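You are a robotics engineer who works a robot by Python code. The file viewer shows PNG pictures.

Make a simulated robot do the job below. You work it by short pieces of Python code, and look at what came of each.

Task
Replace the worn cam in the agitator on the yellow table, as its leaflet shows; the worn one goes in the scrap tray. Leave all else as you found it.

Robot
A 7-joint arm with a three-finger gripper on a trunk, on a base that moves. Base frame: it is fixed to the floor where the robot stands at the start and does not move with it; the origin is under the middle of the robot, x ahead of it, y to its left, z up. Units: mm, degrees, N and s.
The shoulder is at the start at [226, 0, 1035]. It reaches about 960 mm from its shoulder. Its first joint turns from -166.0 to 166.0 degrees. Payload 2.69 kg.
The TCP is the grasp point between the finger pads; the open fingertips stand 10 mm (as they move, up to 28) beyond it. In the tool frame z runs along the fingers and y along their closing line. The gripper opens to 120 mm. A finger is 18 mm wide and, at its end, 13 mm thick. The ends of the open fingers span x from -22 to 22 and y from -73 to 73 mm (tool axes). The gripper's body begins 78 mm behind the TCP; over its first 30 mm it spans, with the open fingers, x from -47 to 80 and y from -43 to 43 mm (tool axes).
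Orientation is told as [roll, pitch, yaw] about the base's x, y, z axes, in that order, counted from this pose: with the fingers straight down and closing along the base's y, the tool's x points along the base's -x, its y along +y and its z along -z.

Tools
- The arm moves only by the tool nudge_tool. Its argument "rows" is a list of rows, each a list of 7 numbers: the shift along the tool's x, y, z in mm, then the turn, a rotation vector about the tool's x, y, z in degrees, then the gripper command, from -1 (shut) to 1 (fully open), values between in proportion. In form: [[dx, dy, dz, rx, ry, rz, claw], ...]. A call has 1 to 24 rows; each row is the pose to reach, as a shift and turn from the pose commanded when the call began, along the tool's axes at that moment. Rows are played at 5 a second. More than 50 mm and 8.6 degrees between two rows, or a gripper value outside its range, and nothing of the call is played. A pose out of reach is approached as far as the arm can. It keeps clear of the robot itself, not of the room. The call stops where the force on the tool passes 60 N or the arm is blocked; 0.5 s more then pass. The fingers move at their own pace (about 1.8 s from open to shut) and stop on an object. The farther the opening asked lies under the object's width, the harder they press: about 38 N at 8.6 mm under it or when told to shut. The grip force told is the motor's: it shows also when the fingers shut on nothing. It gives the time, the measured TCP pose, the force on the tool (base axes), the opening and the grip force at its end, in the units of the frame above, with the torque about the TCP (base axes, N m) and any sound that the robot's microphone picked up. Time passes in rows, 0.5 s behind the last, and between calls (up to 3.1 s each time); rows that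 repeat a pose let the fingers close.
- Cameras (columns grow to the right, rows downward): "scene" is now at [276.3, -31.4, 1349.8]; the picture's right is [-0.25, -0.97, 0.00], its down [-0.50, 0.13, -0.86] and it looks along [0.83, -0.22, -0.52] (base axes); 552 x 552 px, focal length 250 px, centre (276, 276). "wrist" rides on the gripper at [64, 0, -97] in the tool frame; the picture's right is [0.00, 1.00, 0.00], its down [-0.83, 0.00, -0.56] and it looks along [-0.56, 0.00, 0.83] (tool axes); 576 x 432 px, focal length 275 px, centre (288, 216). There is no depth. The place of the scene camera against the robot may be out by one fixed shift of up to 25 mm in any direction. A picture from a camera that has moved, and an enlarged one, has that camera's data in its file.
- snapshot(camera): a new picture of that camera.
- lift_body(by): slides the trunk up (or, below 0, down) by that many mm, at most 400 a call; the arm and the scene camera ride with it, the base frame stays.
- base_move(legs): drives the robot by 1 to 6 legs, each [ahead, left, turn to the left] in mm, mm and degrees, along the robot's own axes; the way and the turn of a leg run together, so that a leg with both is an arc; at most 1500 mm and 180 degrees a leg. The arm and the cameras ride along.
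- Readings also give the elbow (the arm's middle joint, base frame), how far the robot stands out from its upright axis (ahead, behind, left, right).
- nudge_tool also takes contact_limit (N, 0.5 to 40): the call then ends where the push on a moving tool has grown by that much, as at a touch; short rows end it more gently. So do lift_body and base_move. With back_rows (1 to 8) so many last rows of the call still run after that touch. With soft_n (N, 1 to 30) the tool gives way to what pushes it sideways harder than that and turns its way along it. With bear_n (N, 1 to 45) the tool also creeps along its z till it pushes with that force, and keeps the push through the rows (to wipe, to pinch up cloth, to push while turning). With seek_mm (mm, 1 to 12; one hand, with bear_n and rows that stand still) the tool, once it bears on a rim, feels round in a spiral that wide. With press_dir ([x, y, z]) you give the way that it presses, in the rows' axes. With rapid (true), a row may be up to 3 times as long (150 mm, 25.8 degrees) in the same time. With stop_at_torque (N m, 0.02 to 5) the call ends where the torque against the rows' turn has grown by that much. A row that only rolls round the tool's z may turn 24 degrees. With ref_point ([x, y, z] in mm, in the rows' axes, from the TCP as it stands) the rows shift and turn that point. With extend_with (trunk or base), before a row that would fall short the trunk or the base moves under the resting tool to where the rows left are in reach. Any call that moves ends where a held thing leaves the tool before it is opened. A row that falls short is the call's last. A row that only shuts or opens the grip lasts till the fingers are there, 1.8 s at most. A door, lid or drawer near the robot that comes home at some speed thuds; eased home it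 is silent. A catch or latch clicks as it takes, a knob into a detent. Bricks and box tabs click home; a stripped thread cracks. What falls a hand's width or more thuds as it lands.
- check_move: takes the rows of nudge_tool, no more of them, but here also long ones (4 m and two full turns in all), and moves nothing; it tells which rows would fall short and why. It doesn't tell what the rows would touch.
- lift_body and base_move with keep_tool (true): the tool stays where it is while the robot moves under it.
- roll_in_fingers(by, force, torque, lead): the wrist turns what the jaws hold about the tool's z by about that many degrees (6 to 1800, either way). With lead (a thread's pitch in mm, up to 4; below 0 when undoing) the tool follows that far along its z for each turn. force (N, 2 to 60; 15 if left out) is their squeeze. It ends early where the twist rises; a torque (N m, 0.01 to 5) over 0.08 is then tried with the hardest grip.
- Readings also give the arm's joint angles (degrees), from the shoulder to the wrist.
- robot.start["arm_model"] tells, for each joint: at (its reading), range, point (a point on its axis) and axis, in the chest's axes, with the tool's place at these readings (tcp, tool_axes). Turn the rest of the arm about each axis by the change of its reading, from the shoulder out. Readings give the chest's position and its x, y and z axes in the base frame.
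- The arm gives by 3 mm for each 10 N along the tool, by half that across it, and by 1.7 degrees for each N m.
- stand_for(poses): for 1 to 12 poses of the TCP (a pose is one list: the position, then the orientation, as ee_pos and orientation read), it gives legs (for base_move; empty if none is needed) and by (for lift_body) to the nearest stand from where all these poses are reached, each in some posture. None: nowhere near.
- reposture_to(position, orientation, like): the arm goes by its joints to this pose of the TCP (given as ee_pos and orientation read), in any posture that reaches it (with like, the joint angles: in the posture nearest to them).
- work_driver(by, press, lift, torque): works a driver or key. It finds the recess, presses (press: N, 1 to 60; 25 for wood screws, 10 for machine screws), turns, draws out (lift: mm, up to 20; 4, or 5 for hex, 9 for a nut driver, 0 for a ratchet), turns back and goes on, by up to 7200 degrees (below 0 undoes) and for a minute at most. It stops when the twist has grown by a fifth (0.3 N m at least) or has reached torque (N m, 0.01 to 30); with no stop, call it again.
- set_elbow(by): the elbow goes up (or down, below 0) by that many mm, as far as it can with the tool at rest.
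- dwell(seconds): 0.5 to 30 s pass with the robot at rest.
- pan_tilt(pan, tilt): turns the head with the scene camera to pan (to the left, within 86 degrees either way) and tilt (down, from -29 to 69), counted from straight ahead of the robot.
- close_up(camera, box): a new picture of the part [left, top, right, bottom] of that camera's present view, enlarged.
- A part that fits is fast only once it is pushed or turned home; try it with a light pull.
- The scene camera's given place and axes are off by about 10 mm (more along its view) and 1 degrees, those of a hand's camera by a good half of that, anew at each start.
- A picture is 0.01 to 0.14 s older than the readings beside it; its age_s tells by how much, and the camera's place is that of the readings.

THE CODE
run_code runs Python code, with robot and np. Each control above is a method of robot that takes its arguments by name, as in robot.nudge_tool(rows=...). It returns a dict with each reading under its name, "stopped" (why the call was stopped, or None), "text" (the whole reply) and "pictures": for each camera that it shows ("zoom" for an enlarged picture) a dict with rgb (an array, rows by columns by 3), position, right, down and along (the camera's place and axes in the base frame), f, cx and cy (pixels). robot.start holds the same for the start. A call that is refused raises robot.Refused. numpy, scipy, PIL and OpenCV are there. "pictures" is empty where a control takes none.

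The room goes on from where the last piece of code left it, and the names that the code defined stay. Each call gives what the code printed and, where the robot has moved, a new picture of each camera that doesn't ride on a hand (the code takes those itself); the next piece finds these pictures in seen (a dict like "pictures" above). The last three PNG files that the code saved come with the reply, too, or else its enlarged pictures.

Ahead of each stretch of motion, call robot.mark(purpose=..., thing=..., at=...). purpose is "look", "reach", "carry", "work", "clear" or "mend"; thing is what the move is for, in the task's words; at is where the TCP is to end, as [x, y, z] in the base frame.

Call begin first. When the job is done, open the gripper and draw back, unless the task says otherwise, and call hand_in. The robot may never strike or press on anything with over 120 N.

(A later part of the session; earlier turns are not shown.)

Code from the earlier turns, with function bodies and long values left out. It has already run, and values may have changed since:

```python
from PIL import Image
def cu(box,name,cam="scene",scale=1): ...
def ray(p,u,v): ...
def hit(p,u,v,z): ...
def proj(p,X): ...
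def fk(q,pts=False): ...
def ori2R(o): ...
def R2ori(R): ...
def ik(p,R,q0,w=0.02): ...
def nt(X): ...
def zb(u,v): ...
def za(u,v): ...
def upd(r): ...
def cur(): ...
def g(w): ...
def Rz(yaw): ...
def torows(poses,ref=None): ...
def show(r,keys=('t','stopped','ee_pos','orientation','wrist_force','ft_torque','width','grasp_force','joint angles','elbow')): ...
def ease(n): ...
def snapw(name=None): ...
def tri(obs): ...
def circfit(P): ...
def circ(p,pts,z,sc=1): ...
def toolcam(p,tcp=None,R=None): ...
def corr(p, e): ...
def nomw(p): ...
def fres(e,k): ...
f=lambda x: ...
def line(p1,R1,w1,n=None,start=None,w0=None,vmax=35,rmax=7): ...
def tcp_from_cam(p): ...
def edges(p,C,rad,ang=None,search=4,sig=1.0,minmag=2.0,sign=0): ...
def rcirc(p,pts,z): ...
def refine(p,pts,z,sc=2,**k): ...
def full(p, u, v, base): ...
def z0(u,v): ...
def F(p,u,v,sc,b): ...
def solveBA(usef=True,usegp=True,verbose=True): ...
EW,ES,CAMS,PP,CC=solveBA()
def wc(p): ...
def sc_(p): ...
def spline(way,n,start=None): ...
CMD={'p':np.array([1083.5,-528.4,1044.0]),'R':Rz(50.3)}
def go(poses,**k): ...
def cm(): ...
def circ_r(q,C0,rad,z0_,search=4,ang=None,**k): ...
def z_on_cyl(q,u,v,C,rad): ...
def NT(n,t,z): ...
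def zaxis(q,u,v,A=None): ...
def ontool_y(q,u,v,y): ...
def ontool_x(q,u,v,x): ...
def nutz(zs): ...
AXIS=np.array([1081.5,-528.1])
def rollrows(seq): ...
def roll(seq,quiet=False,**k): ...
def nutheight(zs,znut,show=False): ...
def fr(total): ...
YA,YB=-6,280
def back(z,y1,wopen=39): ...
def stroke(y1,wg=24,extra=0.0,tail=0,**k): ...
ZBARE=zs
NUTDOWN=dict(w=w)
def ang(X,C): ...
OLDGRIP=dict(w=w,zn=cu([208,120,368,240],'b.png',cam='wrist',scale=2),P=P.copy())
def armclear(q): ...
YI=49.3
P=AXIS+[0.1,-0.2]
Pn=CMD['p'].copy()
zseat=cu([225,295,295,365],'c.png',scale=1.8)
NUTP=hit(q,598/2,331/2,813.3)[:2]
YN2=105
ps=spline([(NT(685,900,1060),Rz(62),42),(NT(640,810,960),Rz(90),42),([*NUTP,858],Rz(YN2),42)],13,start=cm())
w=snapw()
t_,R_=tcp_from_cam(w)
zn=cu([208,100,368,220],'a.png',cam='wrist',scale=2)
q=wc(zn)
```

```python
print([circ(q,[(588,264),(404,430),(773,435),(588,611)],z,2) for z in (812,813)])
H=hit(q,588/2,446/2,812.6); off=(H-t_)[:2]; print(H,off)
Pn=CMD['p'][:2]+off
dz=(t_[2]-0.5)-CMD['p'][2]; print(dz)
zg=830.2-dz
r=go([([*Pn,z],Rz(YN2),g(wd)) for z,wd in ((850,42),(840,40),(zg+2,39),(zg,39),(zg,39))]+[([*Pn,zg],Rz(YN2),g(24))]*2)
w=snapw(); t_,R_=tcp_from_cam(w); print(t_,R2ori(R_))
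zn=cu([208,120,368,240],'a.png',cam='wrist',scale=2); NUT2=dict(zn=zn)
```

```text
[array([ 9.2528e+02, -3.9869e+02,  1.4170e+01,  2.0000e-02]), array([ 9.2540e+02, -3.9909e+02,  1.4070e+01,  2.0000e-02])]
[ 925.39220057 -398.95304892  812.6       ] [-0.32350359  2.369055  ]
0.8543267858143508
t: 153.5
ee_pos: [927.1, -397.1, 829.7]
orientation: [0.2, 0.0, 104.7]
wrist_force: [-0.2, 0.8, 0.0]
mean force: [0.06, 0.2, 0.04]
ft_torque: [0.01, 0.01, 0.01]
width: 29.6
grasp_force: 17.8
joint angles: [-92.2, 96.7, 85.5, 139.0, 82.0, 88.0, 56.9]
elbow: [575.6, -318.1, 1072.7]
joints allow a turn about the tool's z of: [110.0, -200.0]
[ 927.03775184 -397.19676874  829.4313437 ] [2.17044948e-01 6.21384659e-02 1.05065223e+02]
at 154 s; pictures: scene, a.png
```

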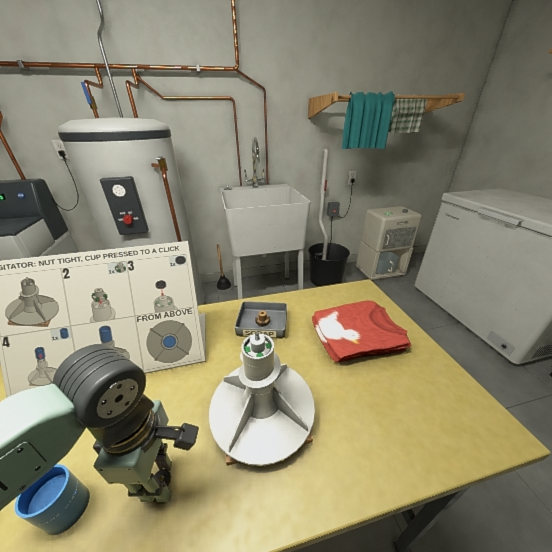

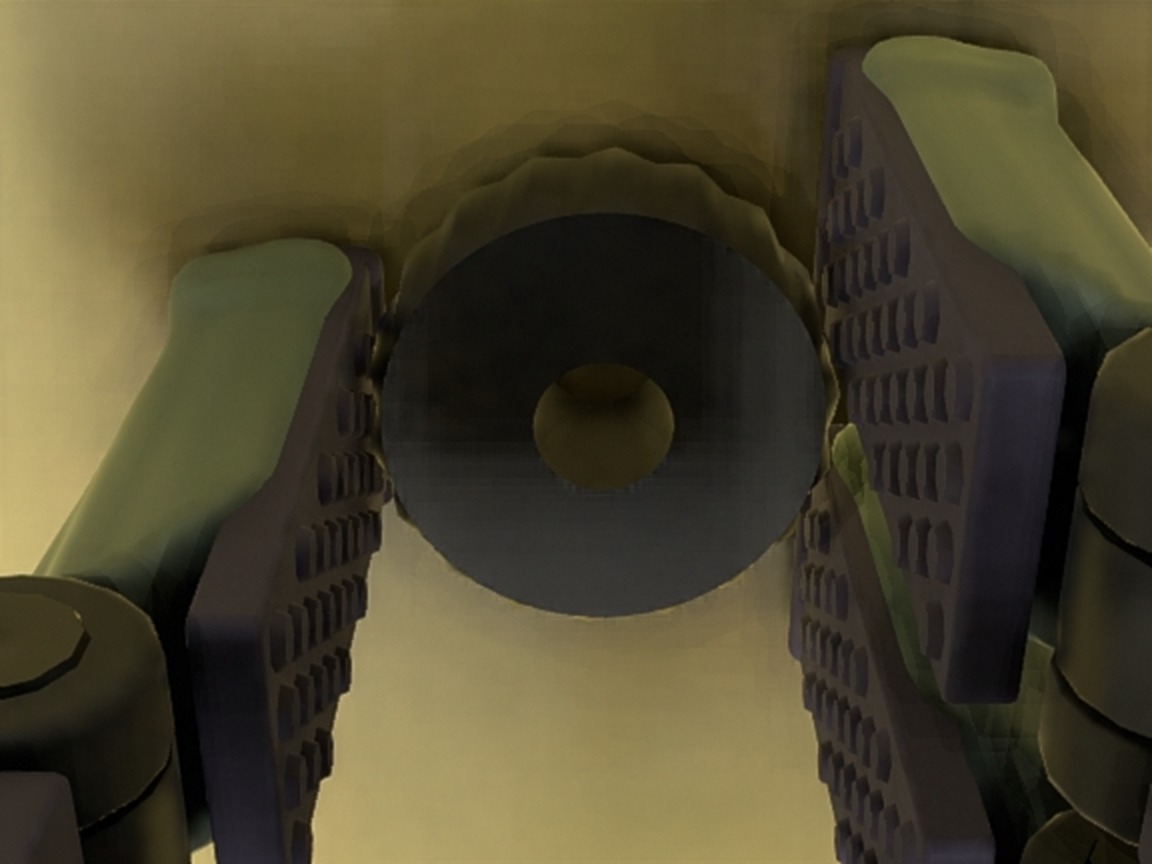

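```python
CMD['p']=np.array([927.0,-397.2,829.3])
ps=spline([(NT(632,796,900),Rz(125),24),(NT(650,830,1020),Rz(170),24),(NT(688,925,1078),Rz(235),24),([*AXIS,1062],Rz(YB),24)],23,start=cm())
yaws=105+175*np.r_[np.cumsum([4]+[8.1]*20+[6,3])/175]
ps=[(p,Rz(y),c) for (p,R,c),y in zip(ps,yaws)]
print([(*nt(np.array(p)).tolist(),round(y)) for (p,_,_),y in zip(ps,yaws)])
print(robot.check_move(rows=torows(ps,ref=cm()))['text'])
```

```text
[(629.0, 790.0, 845.0, 109), (630.0, 791.0, 865.0, 117), (631.0, 794.0, 885.0, 125), (633.0, 797.0, 907.0, 133), (635.0, 801.0, 930.0, 141), (638.0, 807.0, 955.0, 150), (641.0, 813.0, 980.0, 158), (645.0, 820.0, 1001.0, 166), (649.0, 829.0, 1018.0, 174), (654.0, 839.0, 1031.0, 182), (660.0, 852.0, 1044.0, 190), (666.0, 867.0, 1055.0, 198), (672.0, 882.0, 1064.0, 206), (678.0, 897.0, 1071.0, 214), (683.0, 911.0, 1076.0, 222), (688.0, 924.0, 1078.0, 230), (691.0, 934.0, 1078.0, 239), (694.0, 944.0, 1077.0, 247), (697.0, 953.0, 1075.0, 255), (699.0, 960.0, 1072.0, 263), (701.0, 967.0, 1069.0, 271), (702.0, 972.0, 1065.0, 277), (703.0, 977.0, 1062.0, 280)]
every row is in reach
at 154 s; pictures: scene
```

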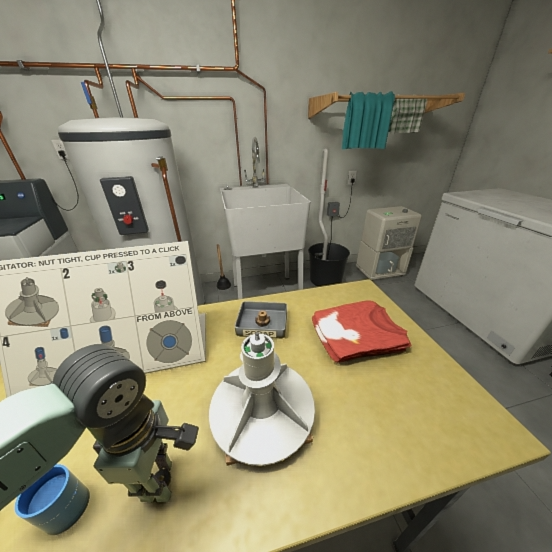

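```python
robot.mark(purpose="carry",thing="nut",at=[*AXIS,1047])
r=go(ps+[ps[-1]]); CMD['yaw']=YB
w=snapw(); t_,R_=tcp_from_cam(w); print(t_,R2ori(R_))
zn=cu([208,80,368,240],'a.png',cam='wrist',scale=2)
zs=cu([225,300,295,370],'c.png',scale=1.8)
def rimfit(zz,yaw,half=65):
    q=wc(zz); C=np.r_[AXIS,996]; rr=26.6
    for s_ in (6,3,2):
        E=edges(q,C,rr,ang=np.arange(yaw+180-half,yaw+180+half,3),search=s_); C,rr,E,sd=rcirc(q,E,996)
    t_,R_=tcp_from_cam(zz); print('rim',C.round(2),round(rr,2),len(E),round(sd,2),'rim - tcp',(C-t_)[:2].round(2)); return C
C=rimfit(zn,YB)
qt=corr(nomw(NUT2['zn']),EW)
for z in (16,17,18): print(z,circ(qt,[(603,213),(383,415),(825,415),(603,616)],z,2))
```

```text
t: 158.8
ee_pos: [1080.3, -527.0, 1061.8]
orientation: [-0.2, 0.0, -80.6]
wrist_force: [-0.6, 0.0, -0.2]
ft_torque: [0.0, -0.02, 0.01]
width: 29.6
grasp_force: 17.4
joint angles: [-55.5, 116.7, 63.2, 112.5, 54.4, 101.7, -138.2]
elbow: [794.3, -332.8, 1206.1]
joints allow a turn about the tool's z of: [320.0, -30.0]
[1081.90163825 -528.96263911 1062.13048785] [-1.83947861e-01 -2.68370774e-02 -8.01933133e+01]
rim [1081.95 -528.58  996.  ] 26.62 41 0.05 rim - tcp [0.05 0.38]
16 [ 2.06  0.33 13.81  0.03]
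17 [ 1.57  0.34 13.93  0.03]
18 [ 1.08  0.35 14.05  0.03]
at 159 s; pictures: scene, a.png, c.png
```

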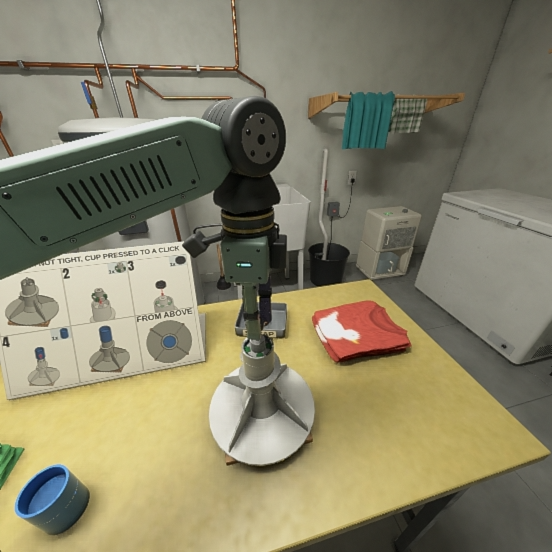

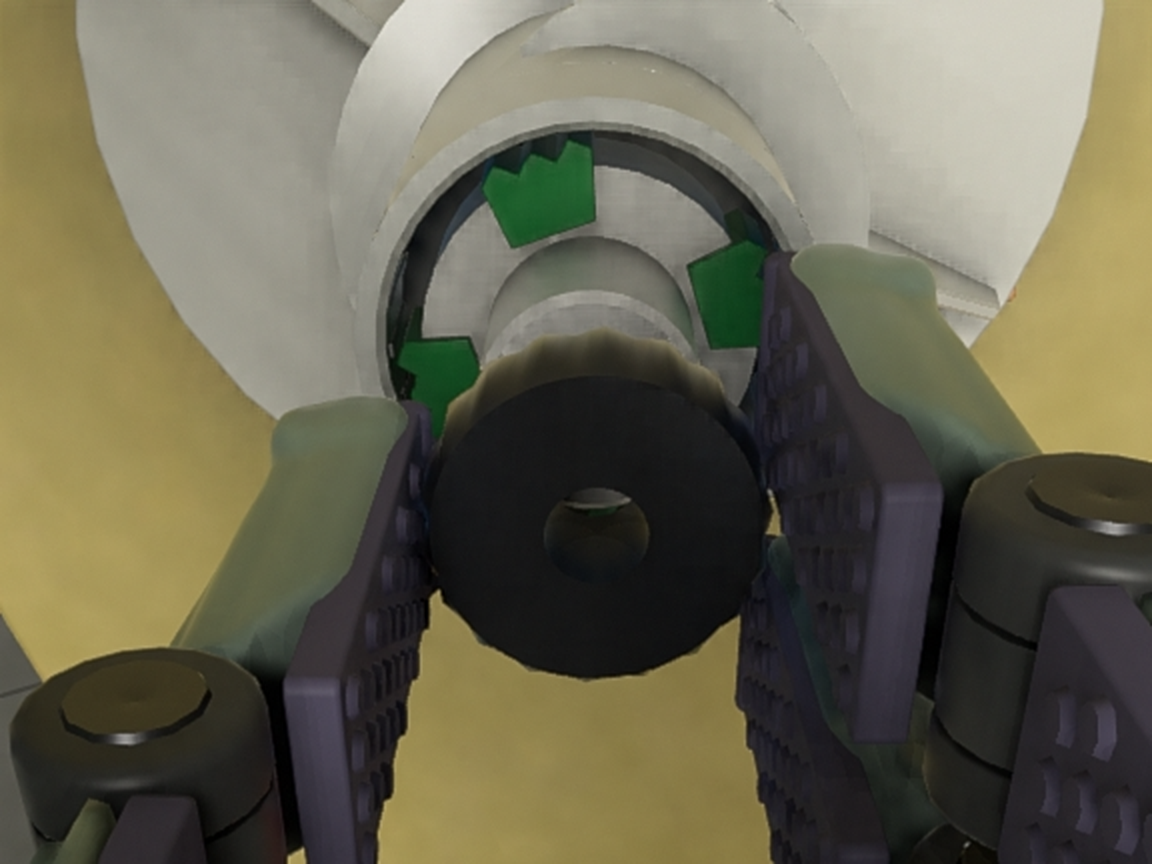

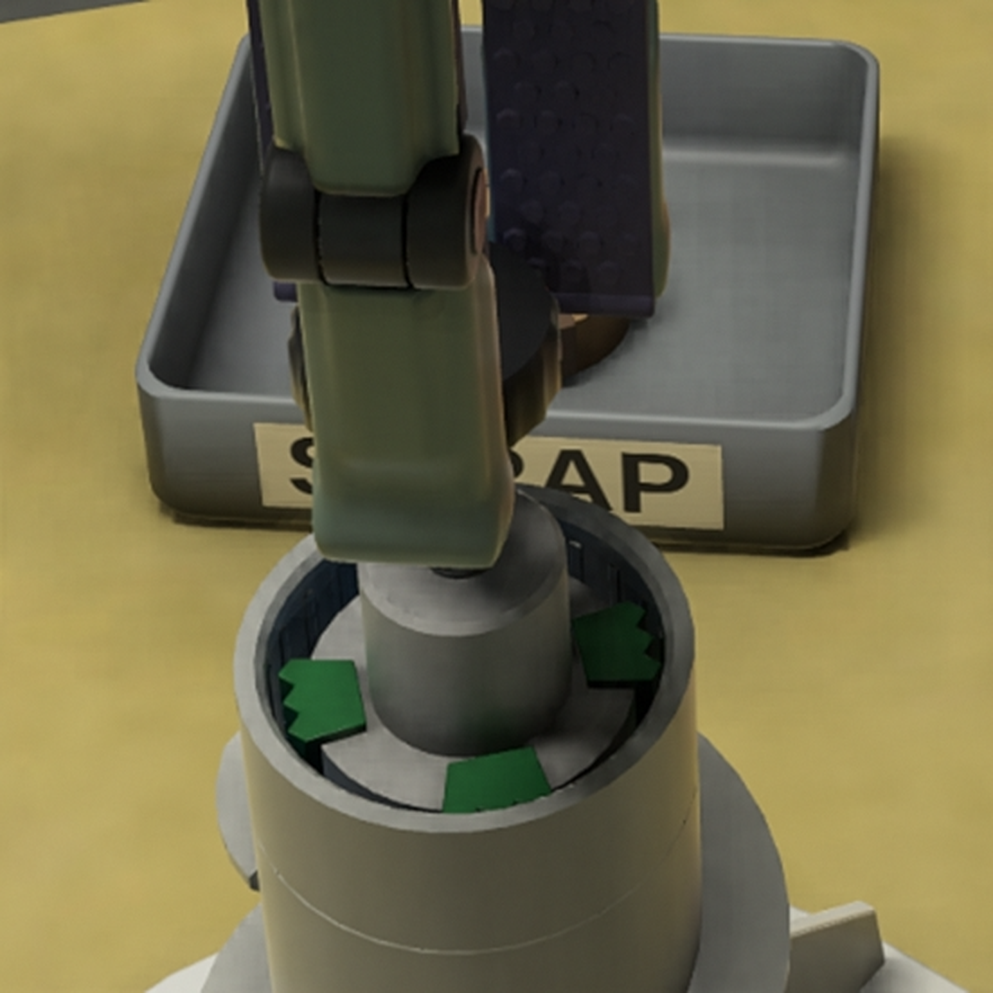

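```python
P=CMD['p'][:2]+[0.0,-1.1]
r=go([([*P,z],Rz(YB),g(24)) for z in (1059,1056,1054,1052.5,1051,1049.5,1048.5,1047.5,1046.5,1045.5)],contact_limit=3)
w=snapw(); t_,R_=tcp_from_cam(w); print(t_,R2ori(R_))
zn=cu([208,120,368,240],'a.png',cam='wrist',scale=2)
zs=cu([225,305,295,375],'c.png',scale=1.8)
```

```text
t: 160.8
ee_pos: [1081.7, -529.0, 1049.9]
orientation: [-0.1, 0.0, -80.6]
wrist_force: [1.1, -0.3, -0.3]
ft_torque: [0.0, -0.01, -0.02]
width: 29.6
grasp_force: 17.3
joint angles: [-55.6, 116.1, 64.1, 114.1, 55.1, 100.4, -138.7]
elbow: [792.3, -329.8, 1199.6]
joints allow a turn about the tool's z of: [320.0, -30.0]
stopped in row 8: the force on the tool changed by as much as was asked; the commanded pose now lies on the row's line, as far along as the tool got
[1081.22484911 -530.35081606 1050.73633648] [-8.12949123e-02 -3.24287933e-02 -8.02383625e+01]
at 161 s; pictures: scene, a.png, c.png
```

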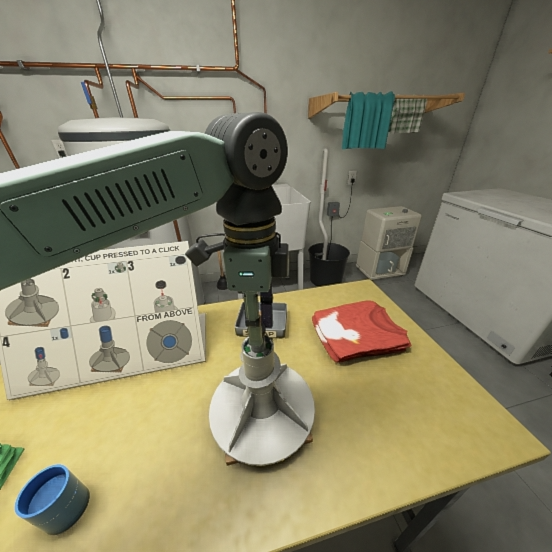

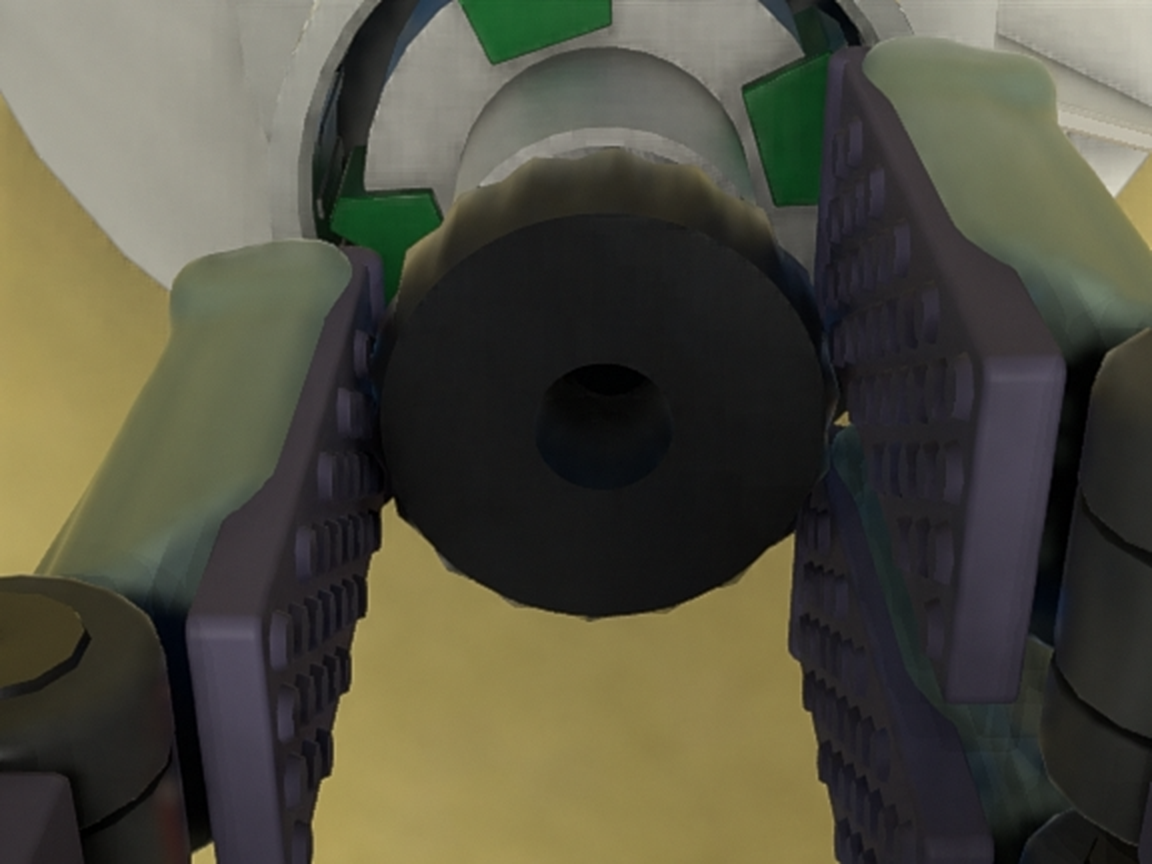

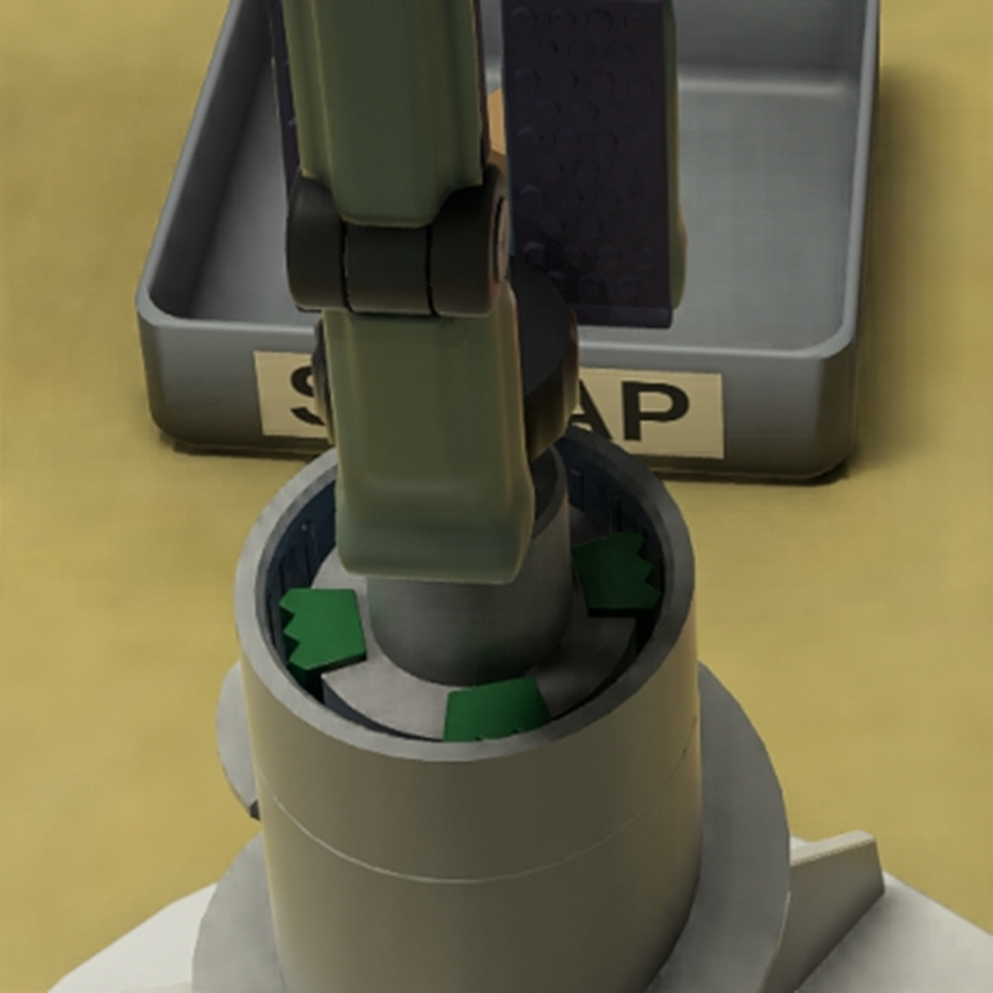

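```python
CMD['p']=np.array([1081.45,-529.5,1050.2]); CMD['R']=Rz(YB); CMD['yaw']=YB
ecc=np.array([1.1,0.2,0])
robot.mark(purpose="work",thing="nut",at=[*AXIS,1043])
z0_=CMD['p'][2]
seq=[(z0_-1.5,YB,g(24))]+[(z0_-2.3-1.0*s,YB-286*s,g(24)) for s in fr(286)]
ctr=CMD['p']+Rz(YB)@ecc
r=roll(seq,ref_point=ecc.tolist(),stop_at_torque=0.25)
CMD['p'][:2]=(ctr-Rz(YA)@ecc)[:2]; print(ctr,CMD['p'])
w=snapw(); t_,R_=tcp_from_cam(w); print(t_,R2ori(R_))
zn=cu([208,120,368,240],'a.png',cam='wrist',scale=2)
zs=cu([225,305,295,375],'c.png',scale=1.8); print(nutheight(zs,1030))
```

```text
164.1 None p [1084.3, -528.0, 1044.7] o [0.2, -0.1, -6.3] F [4.5, 2.8, -4.7] T [0.06, -0.11, 0.05] w 29.6 17.3 J7 143.3 []
[1081.45594856 -528.38198184 1050.2       ] [1082.52901695 -528.69586752 1046.9       ]
[1083.3828719  -528.19541399 1044.73223063] [ 0.21216442 -0.29567797 -6.00944213]
(np.float64(995.93), 1030.25, 34.32, 0.23)
at 164 s; pictures: scene, a.png, c.png
```

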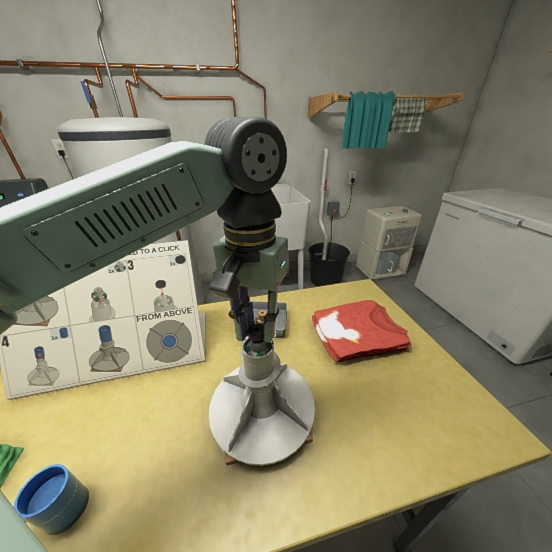

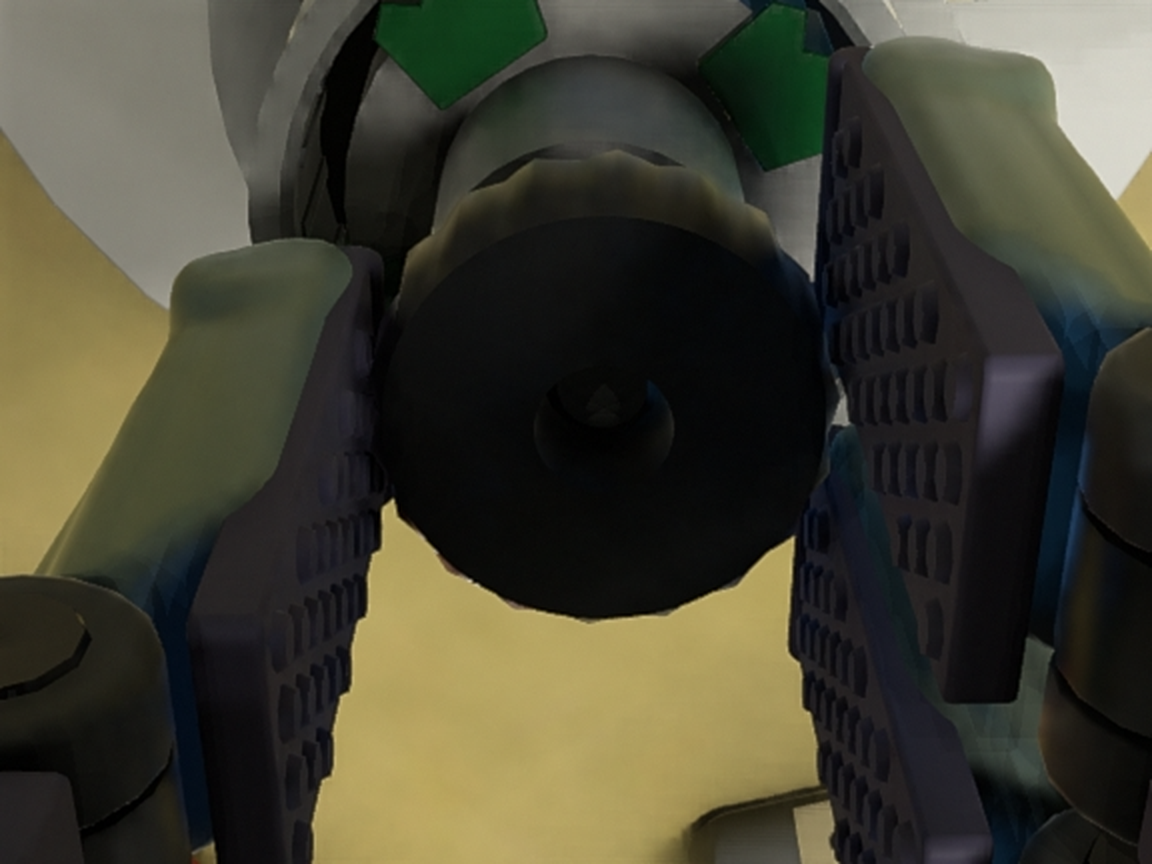

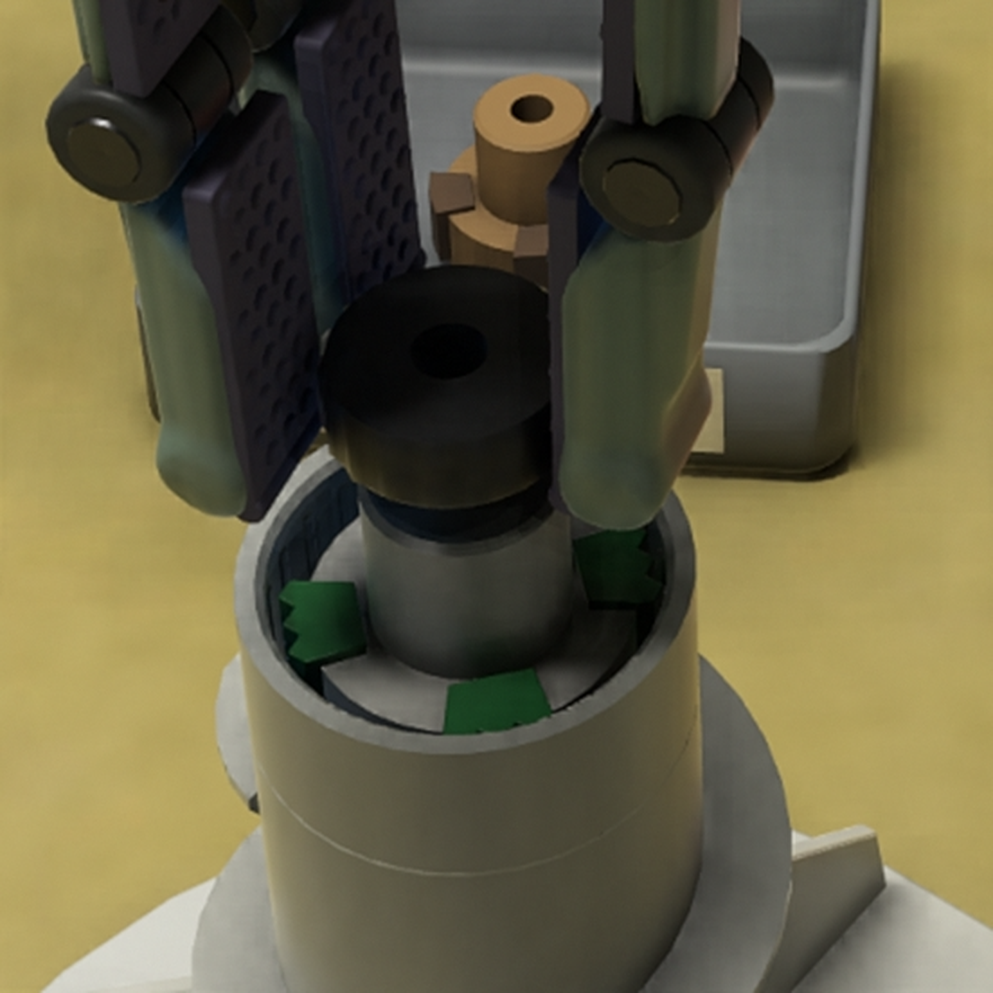

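```python
def back2(xy,z,y1,wopen=39):
    p0=CMD['p'].copy(); y0=CMD['yaw']; R_=Rz(y0); d=R_.T@(np.r_[xy,z]-p0)
    rows=[[0,0,0,0,0,0,g(wopen)],[d[0],d[1],d[2],0,0,-8.0*np.sign(y1-y0),g(wopen)]]
    ys=y0+8*np.sign(y1-y0)
    n=int(np.ceil((abs(y1-ys)-12)/23.9)); st=np.cumsum(np.r_[[(abs(y1-ys)-12)/n]*n,12])*np.sign(y1-y0)
    rows+=[[d[0],d[1],d[2],0,0,float(-(ys+s-y0)),g(wopen)] for s in st]
    r=upd(robot.nudge_tool(rows=[[float(v) for v in row] for row in rows]))
    CMD['p']=np.r_[xy,z]; CMD['yaw']=y1; CMD['R']=Rz(y1); print(r['t'],r['stopped'],r['ee_pos'],r['orientation'],r['width'])
    return r
rise=4.57
XY=np.array([1081.3,-528.4])
back2(XY,1042.6+rise,YB)
for i in range(3):
    if i: back(1042.6+rise,YB)
    r=stroke(YA,stop_at_torque=0.25)
    zs=cu([225,305,295,375],'c.png',scale=1.8)
    h=nutheight(zs,1025.6+rise-1); print('rise',round(h[2]-29.75,2),'expected',round(rise-0.99,2),h)
    if r['stopped'] or abs(h[2]-29.75-(rise-0.99))>0.5: break
    rise-=0.99
zn=cu([208,120,368,240],'a.png',cam='wrist',scale=2)
```

```text
168.6 None [1081.1, -528.3, 1046.2] [0.0, 0.0, -79.8] 38.8
172.2 None p [1081.4, -528.3, 1045.8] o [-0.1, -0.3, -6.3] F [3.2, 0.8, 3.8] T [0.05, -0.03, -0.01] w 29.3 18.9 J7 143.1 []
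rise 3.64 expected 3.58 (np.float64(995.82), 1029.21, 33.39, 0.16)
176.1 None p [1081.8, -527.8, 1045.2] o [0.2, -0.1, -80.2] F [0.5, 0.9, 0.8] T [0.0, 0.02, -0.01] w 39.4 0.1 J7 -139.3 []
179.8 None p [1081.6, -528.1, 1044.3] o [-0.2, -0.1, -6.3] F [5.0, 0.4, 3.5] T [0.04, -0.16, 0.03] w 29.0 18.3 J7 142.4 []
rise 2.65 expected 2.59 (np.float64(995.78), 1028.18, 32.4, 0.22)
183.7 None p [1082.1, -527.0, 1044.4] o [0.0, -0.1, -80.2] F [0.1, -1.3, -0.2] T [-0.02, -0.02, 0.0] w 39.0 0.1 J7 -138.2 []
187.3 None p [1081.9, -527.5, 1043.6] o [0.0, -0.2, -5.9] F [3.0, 1.2, -1.1] T [0.03, -0.04, 0.03] w 28.5 18.6 J7 141.5 []
rise 1.73 expected 1.6 (np.float64(995.82), 1027.3, 31.48, 0.23)
at 187 s; pictures: scene, c.png, a.png
```

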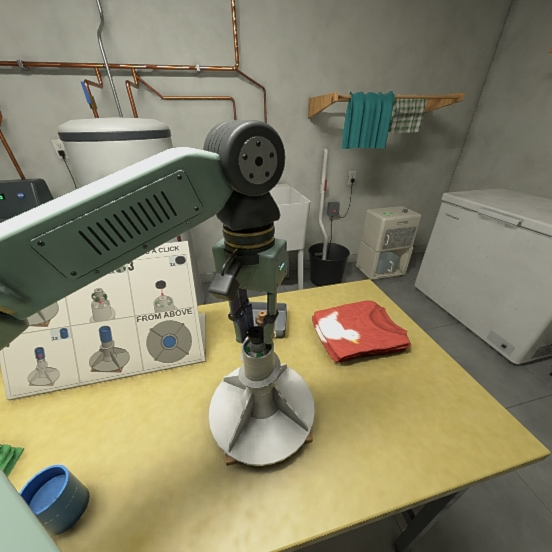

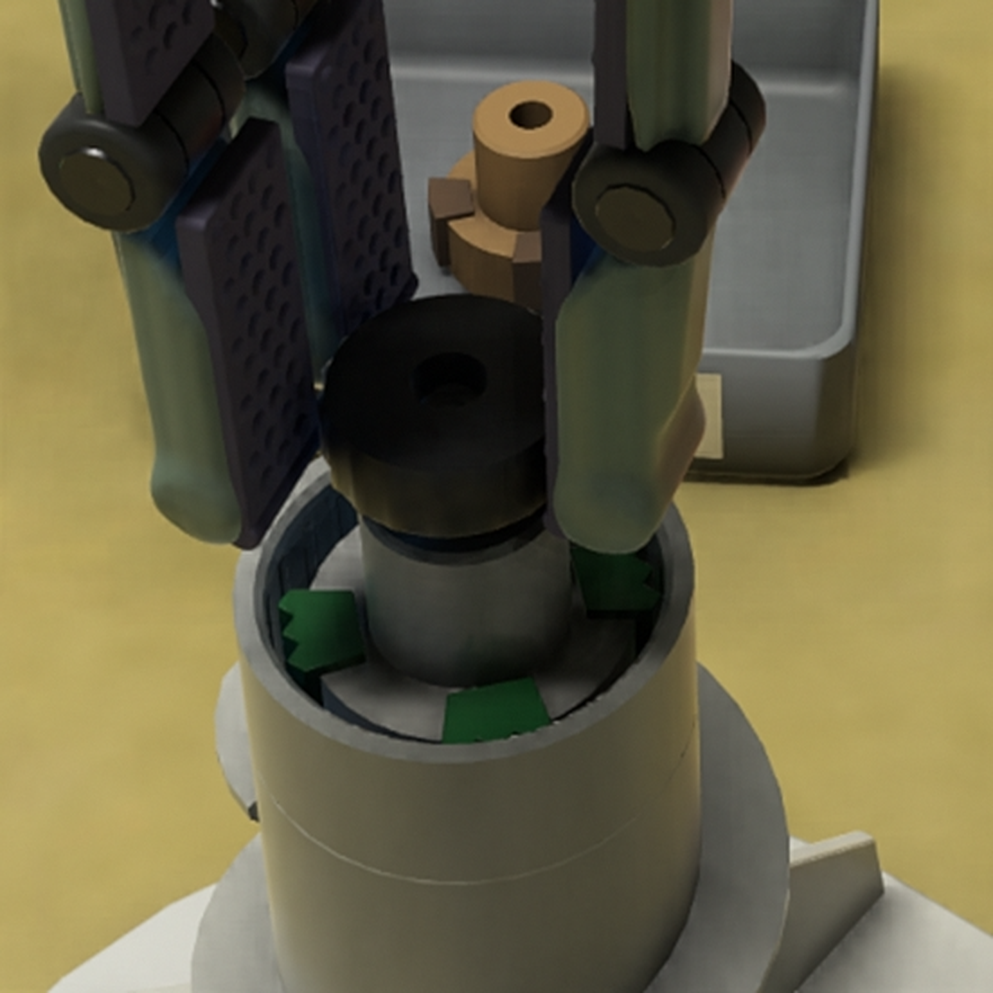

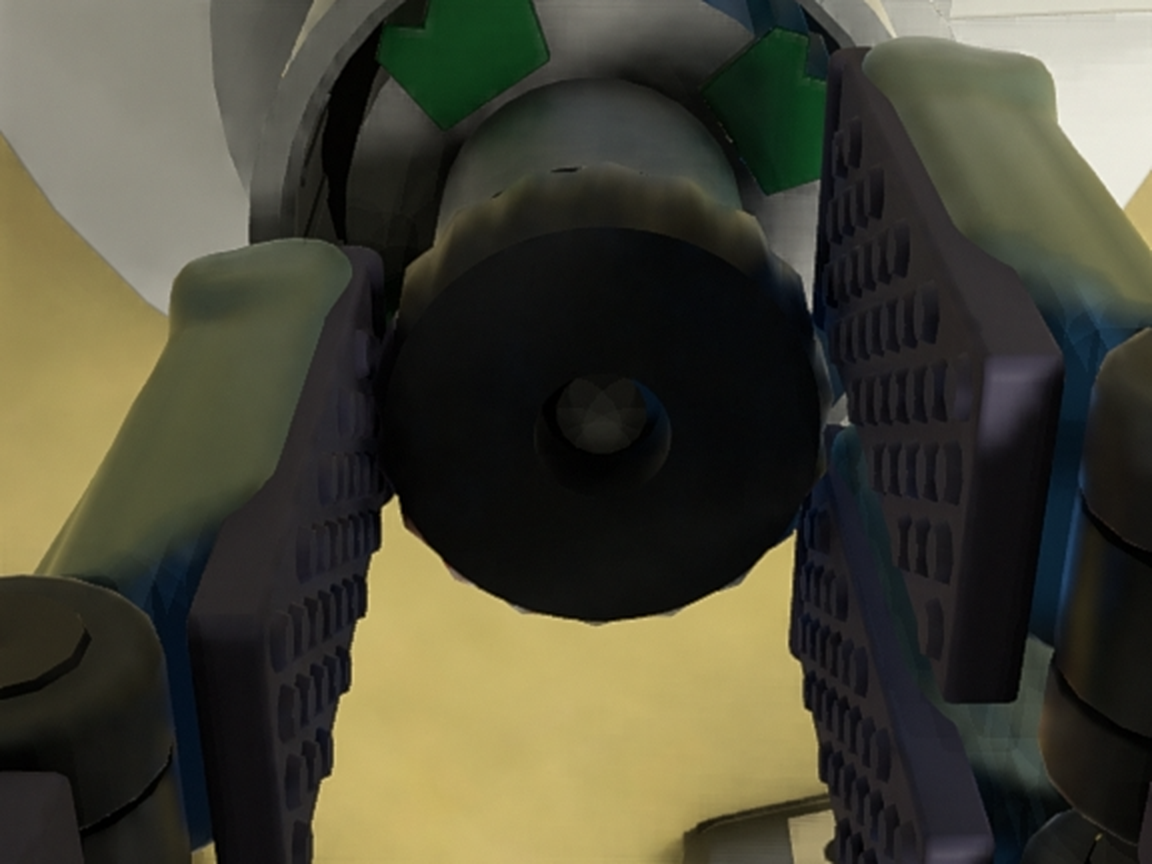

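```python
back(1042.6+1.65,YB)
r=stroke(YA,stop_at_torque=0.15)
zs=cu([225,305,295,375],'b.png',scale=1.8); h=nutheight(zs,1026.3); print('rise',round(h[2]-29.75,2))
if not r['stopped']:
    back(1042.2+0.7,YB)
    z0_=CMD['p'][2]; ys=np.cumsum([12,20,20,20,16]+[11]*18)
    seq=[(z0_,YB,-1)]+[(z0_-y/360*1.25,YB-y,-1) for y in ys]
    r=roll(seq,stop_at_torque=0.2); print(r['text'])
    zs=cu([225,305,295,375],'c.png',scale=1.8); h=nutheight(zs,1025.6); print('rise',round(h[2]-29.75,2),h)
zn=cu([208,120,368,240],'a.png',cam='wrist',scale=2)
```

```text
190.8 None p [1080.0, -529.1, 1043.5] o [0.2, 0.0, -80.1] F [-0.8, -0.4, -0.1] T [0.0, 0.02, 0.0] w 39.3 0.2 J7 -139.2 []
194.4 None p [1081.1, -528.1, 1042.5] o [-0.1, -0.4, -6.3] F [5.3, 1.4, 0.7] T [0.0, -0.09, 0.01] w 29.3 18.9 J7 142.5 []
rise 0.66
198.3 None p [1079.4, -529.4, 1042.8] o [0.1, 0.0, -80.0] F [-0.2, 0.2, 0.5] T [0.03, 0.0, 0.05] w 39.2 0.2 J7 -138.8 []
203.8 stopped in row 19: the torque grew by the amount asked; the commanded pose is now the measured one p [1081.4, -528.2, 1041.7] o [0.2, -0.3, 64.9] F [0.3, 1.5, -0.2] T [-0.03, -0.07, -0.17] w 28.6 38.0 J7 71.0 []
t: 203.8
ee_pos: [1081.4, -528.2, 1041.7]
orientation: [0.2, -0.3, 64.9]
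wrist_force: [0.3, 1.5, -0.2]
ft_torque: [-0.03, -0.07, -0.17]
width: 28.6
grasp_force: 38.0
joint angles: [-51.5, 107.4, 61.1, 115.3, 61.0, 107.0, 71.0]
elbow: [818.7, -314.2, 1156.7]
joints allow a turn about the tool's z of: [100.0, -250.0]
trunk travel left (down, up): [-608.0, 6.0]
robot x, y, heading: [525.8, -748.7, 28.7]
stands out: [639.0, 306.0, 312.0, 306.0]
chest position: [639.5, -689.4, 1031.4]
chest axes: [[0.8786, 0.4775, 0.0], [-0.4775, 0.8786, -0.0001], [0.0, 0.0001, 1.0]]
head pan, tilt: [-14.6, 31.0]
stopped in row 19: the torque grew by the amount asked; the commanded pose is now the measured one
rise 0.03 (np.float64(995.89), 1025.67, 29.78, 0.25)
at 204 s; pictures: scene, b.png, c.png, a.png
```

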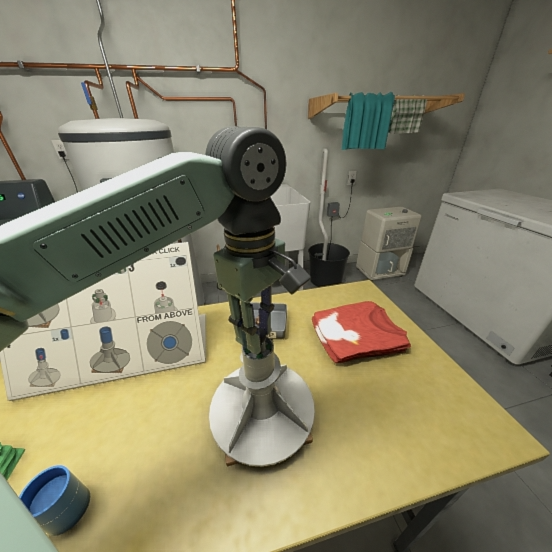

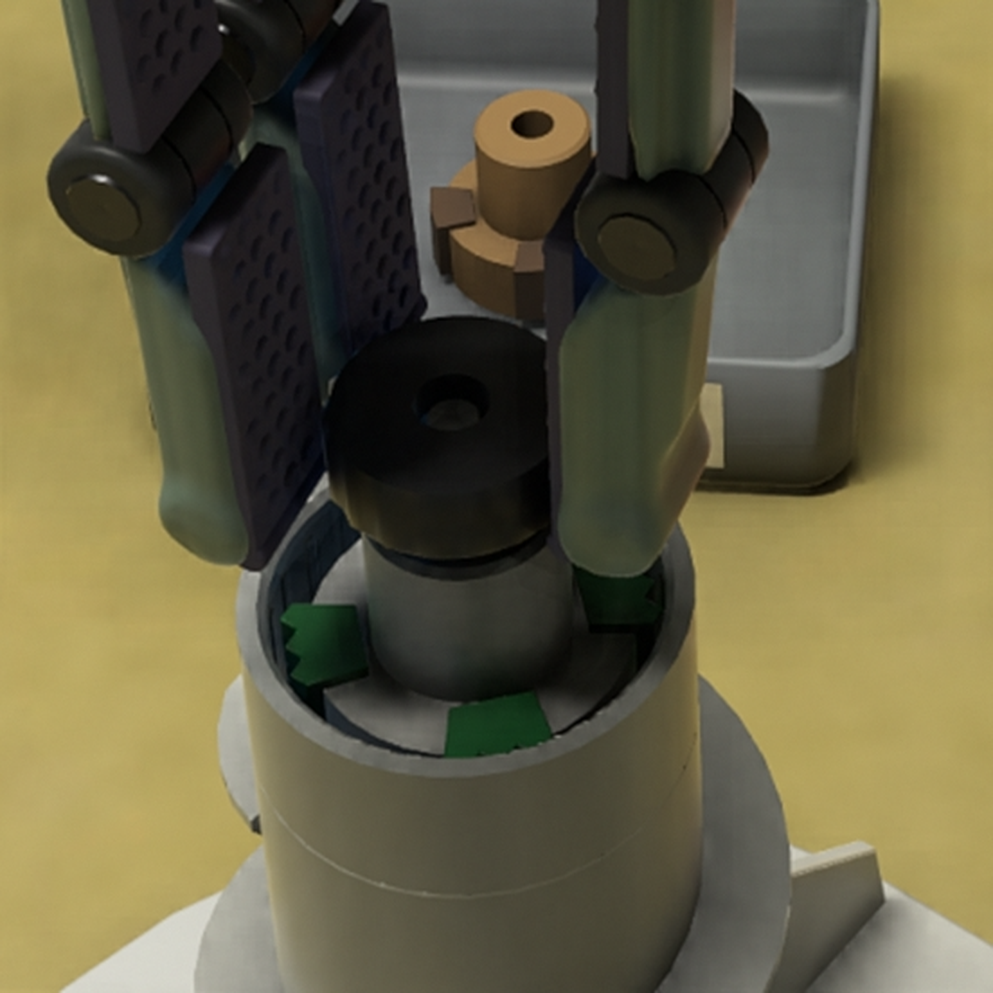

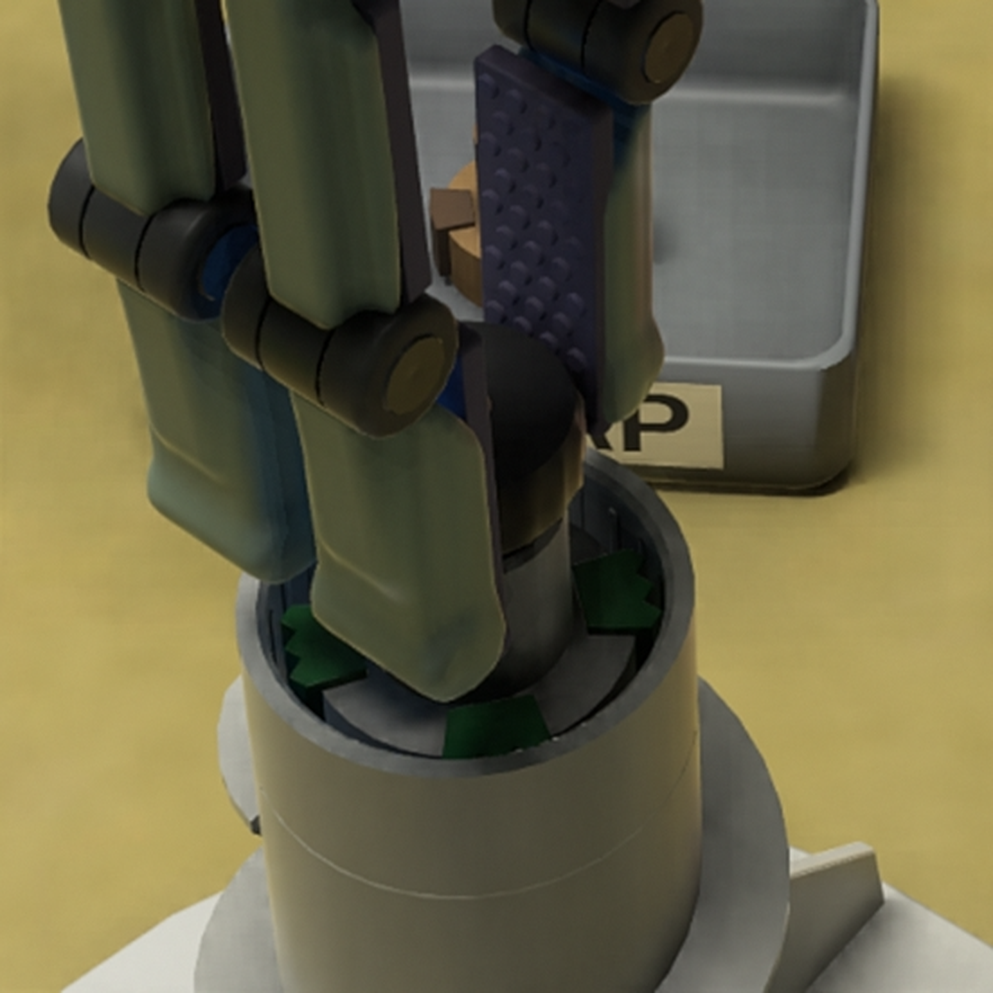

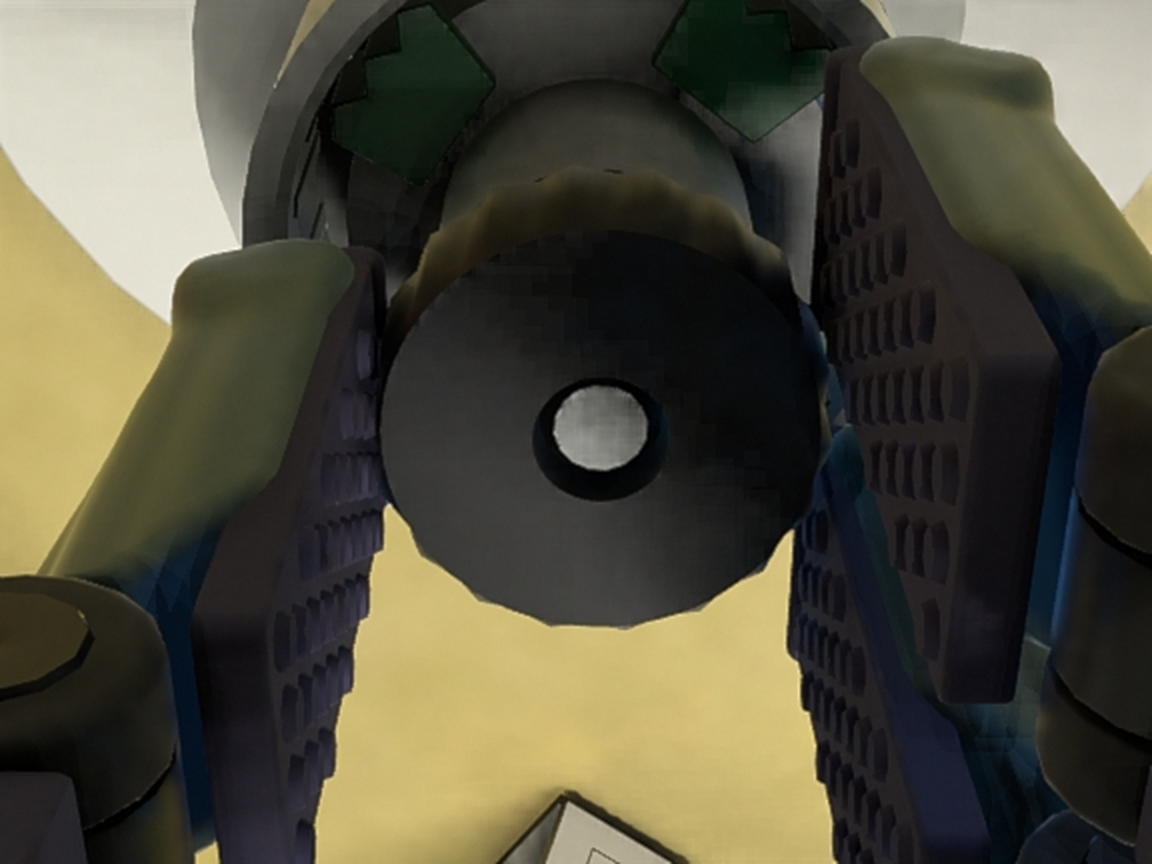

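```python
CMD['p']=np.array([1081.4,-528.2,1041.7]); CMD['yaw']=65.0; CMD['R']=Rz(65)
SN=[zn]
y0=CMD['yaw']; z0_=CMD['p'][2]
r=roll([(z0_,y0-d,-1) for d in (2,4,6,8,10,12,12,12)],stop_at_torque=0.65); print(r['text'])
zn=cu([208,120,368,240],'a.png',cam='wrist',scale=2); SN.append(zn)
```

```text
205.5 None p [1081.4, -528.3, 1041.6] o [0.1, -0.3, 53.6] F [-0.42, 0.66, -0.17] T [0.0, 0.08, 0.13] w 28.6 37.5 J7 82.9 []
t: 205.5
ee_pos: [1081.4, -528.3, 1041.6]
orientation: [0.1, -0.3, 53.6]
wrist_force: [0.4, 0.3, 1.1]
mean force: [-0.42, 0.66, -0.17]
ft_torque: [0.0, 0.08, 0.13]
width: 28.6
grasp_force: 37.5
joint angles: [-52.1, 108.7, 61.6, 115.2, 60.2, 106.0, 82.9]
elbow: [813.5, -316.1, 1162.1]
joints allow a turn about the tool's z of: [90.0, -260.0]
trunk travel left (down, up): [-608.0, 6.0]
robot x, y, heading: [525.8, -748.6, 28.7]
stands out: [641.0, 306.0, 311.0, 306.0]
chest position: [639.1, -688.0, 1030.0]
chest axes: [[0.8786, 0.4776, 0.0], [-0.4776, 0.8786, 0.0], [0.0, 0.0, 1.0]]
head pan, tilt: [-14.6, 31.0]
at 206 s; pictures: scene, a.png
```

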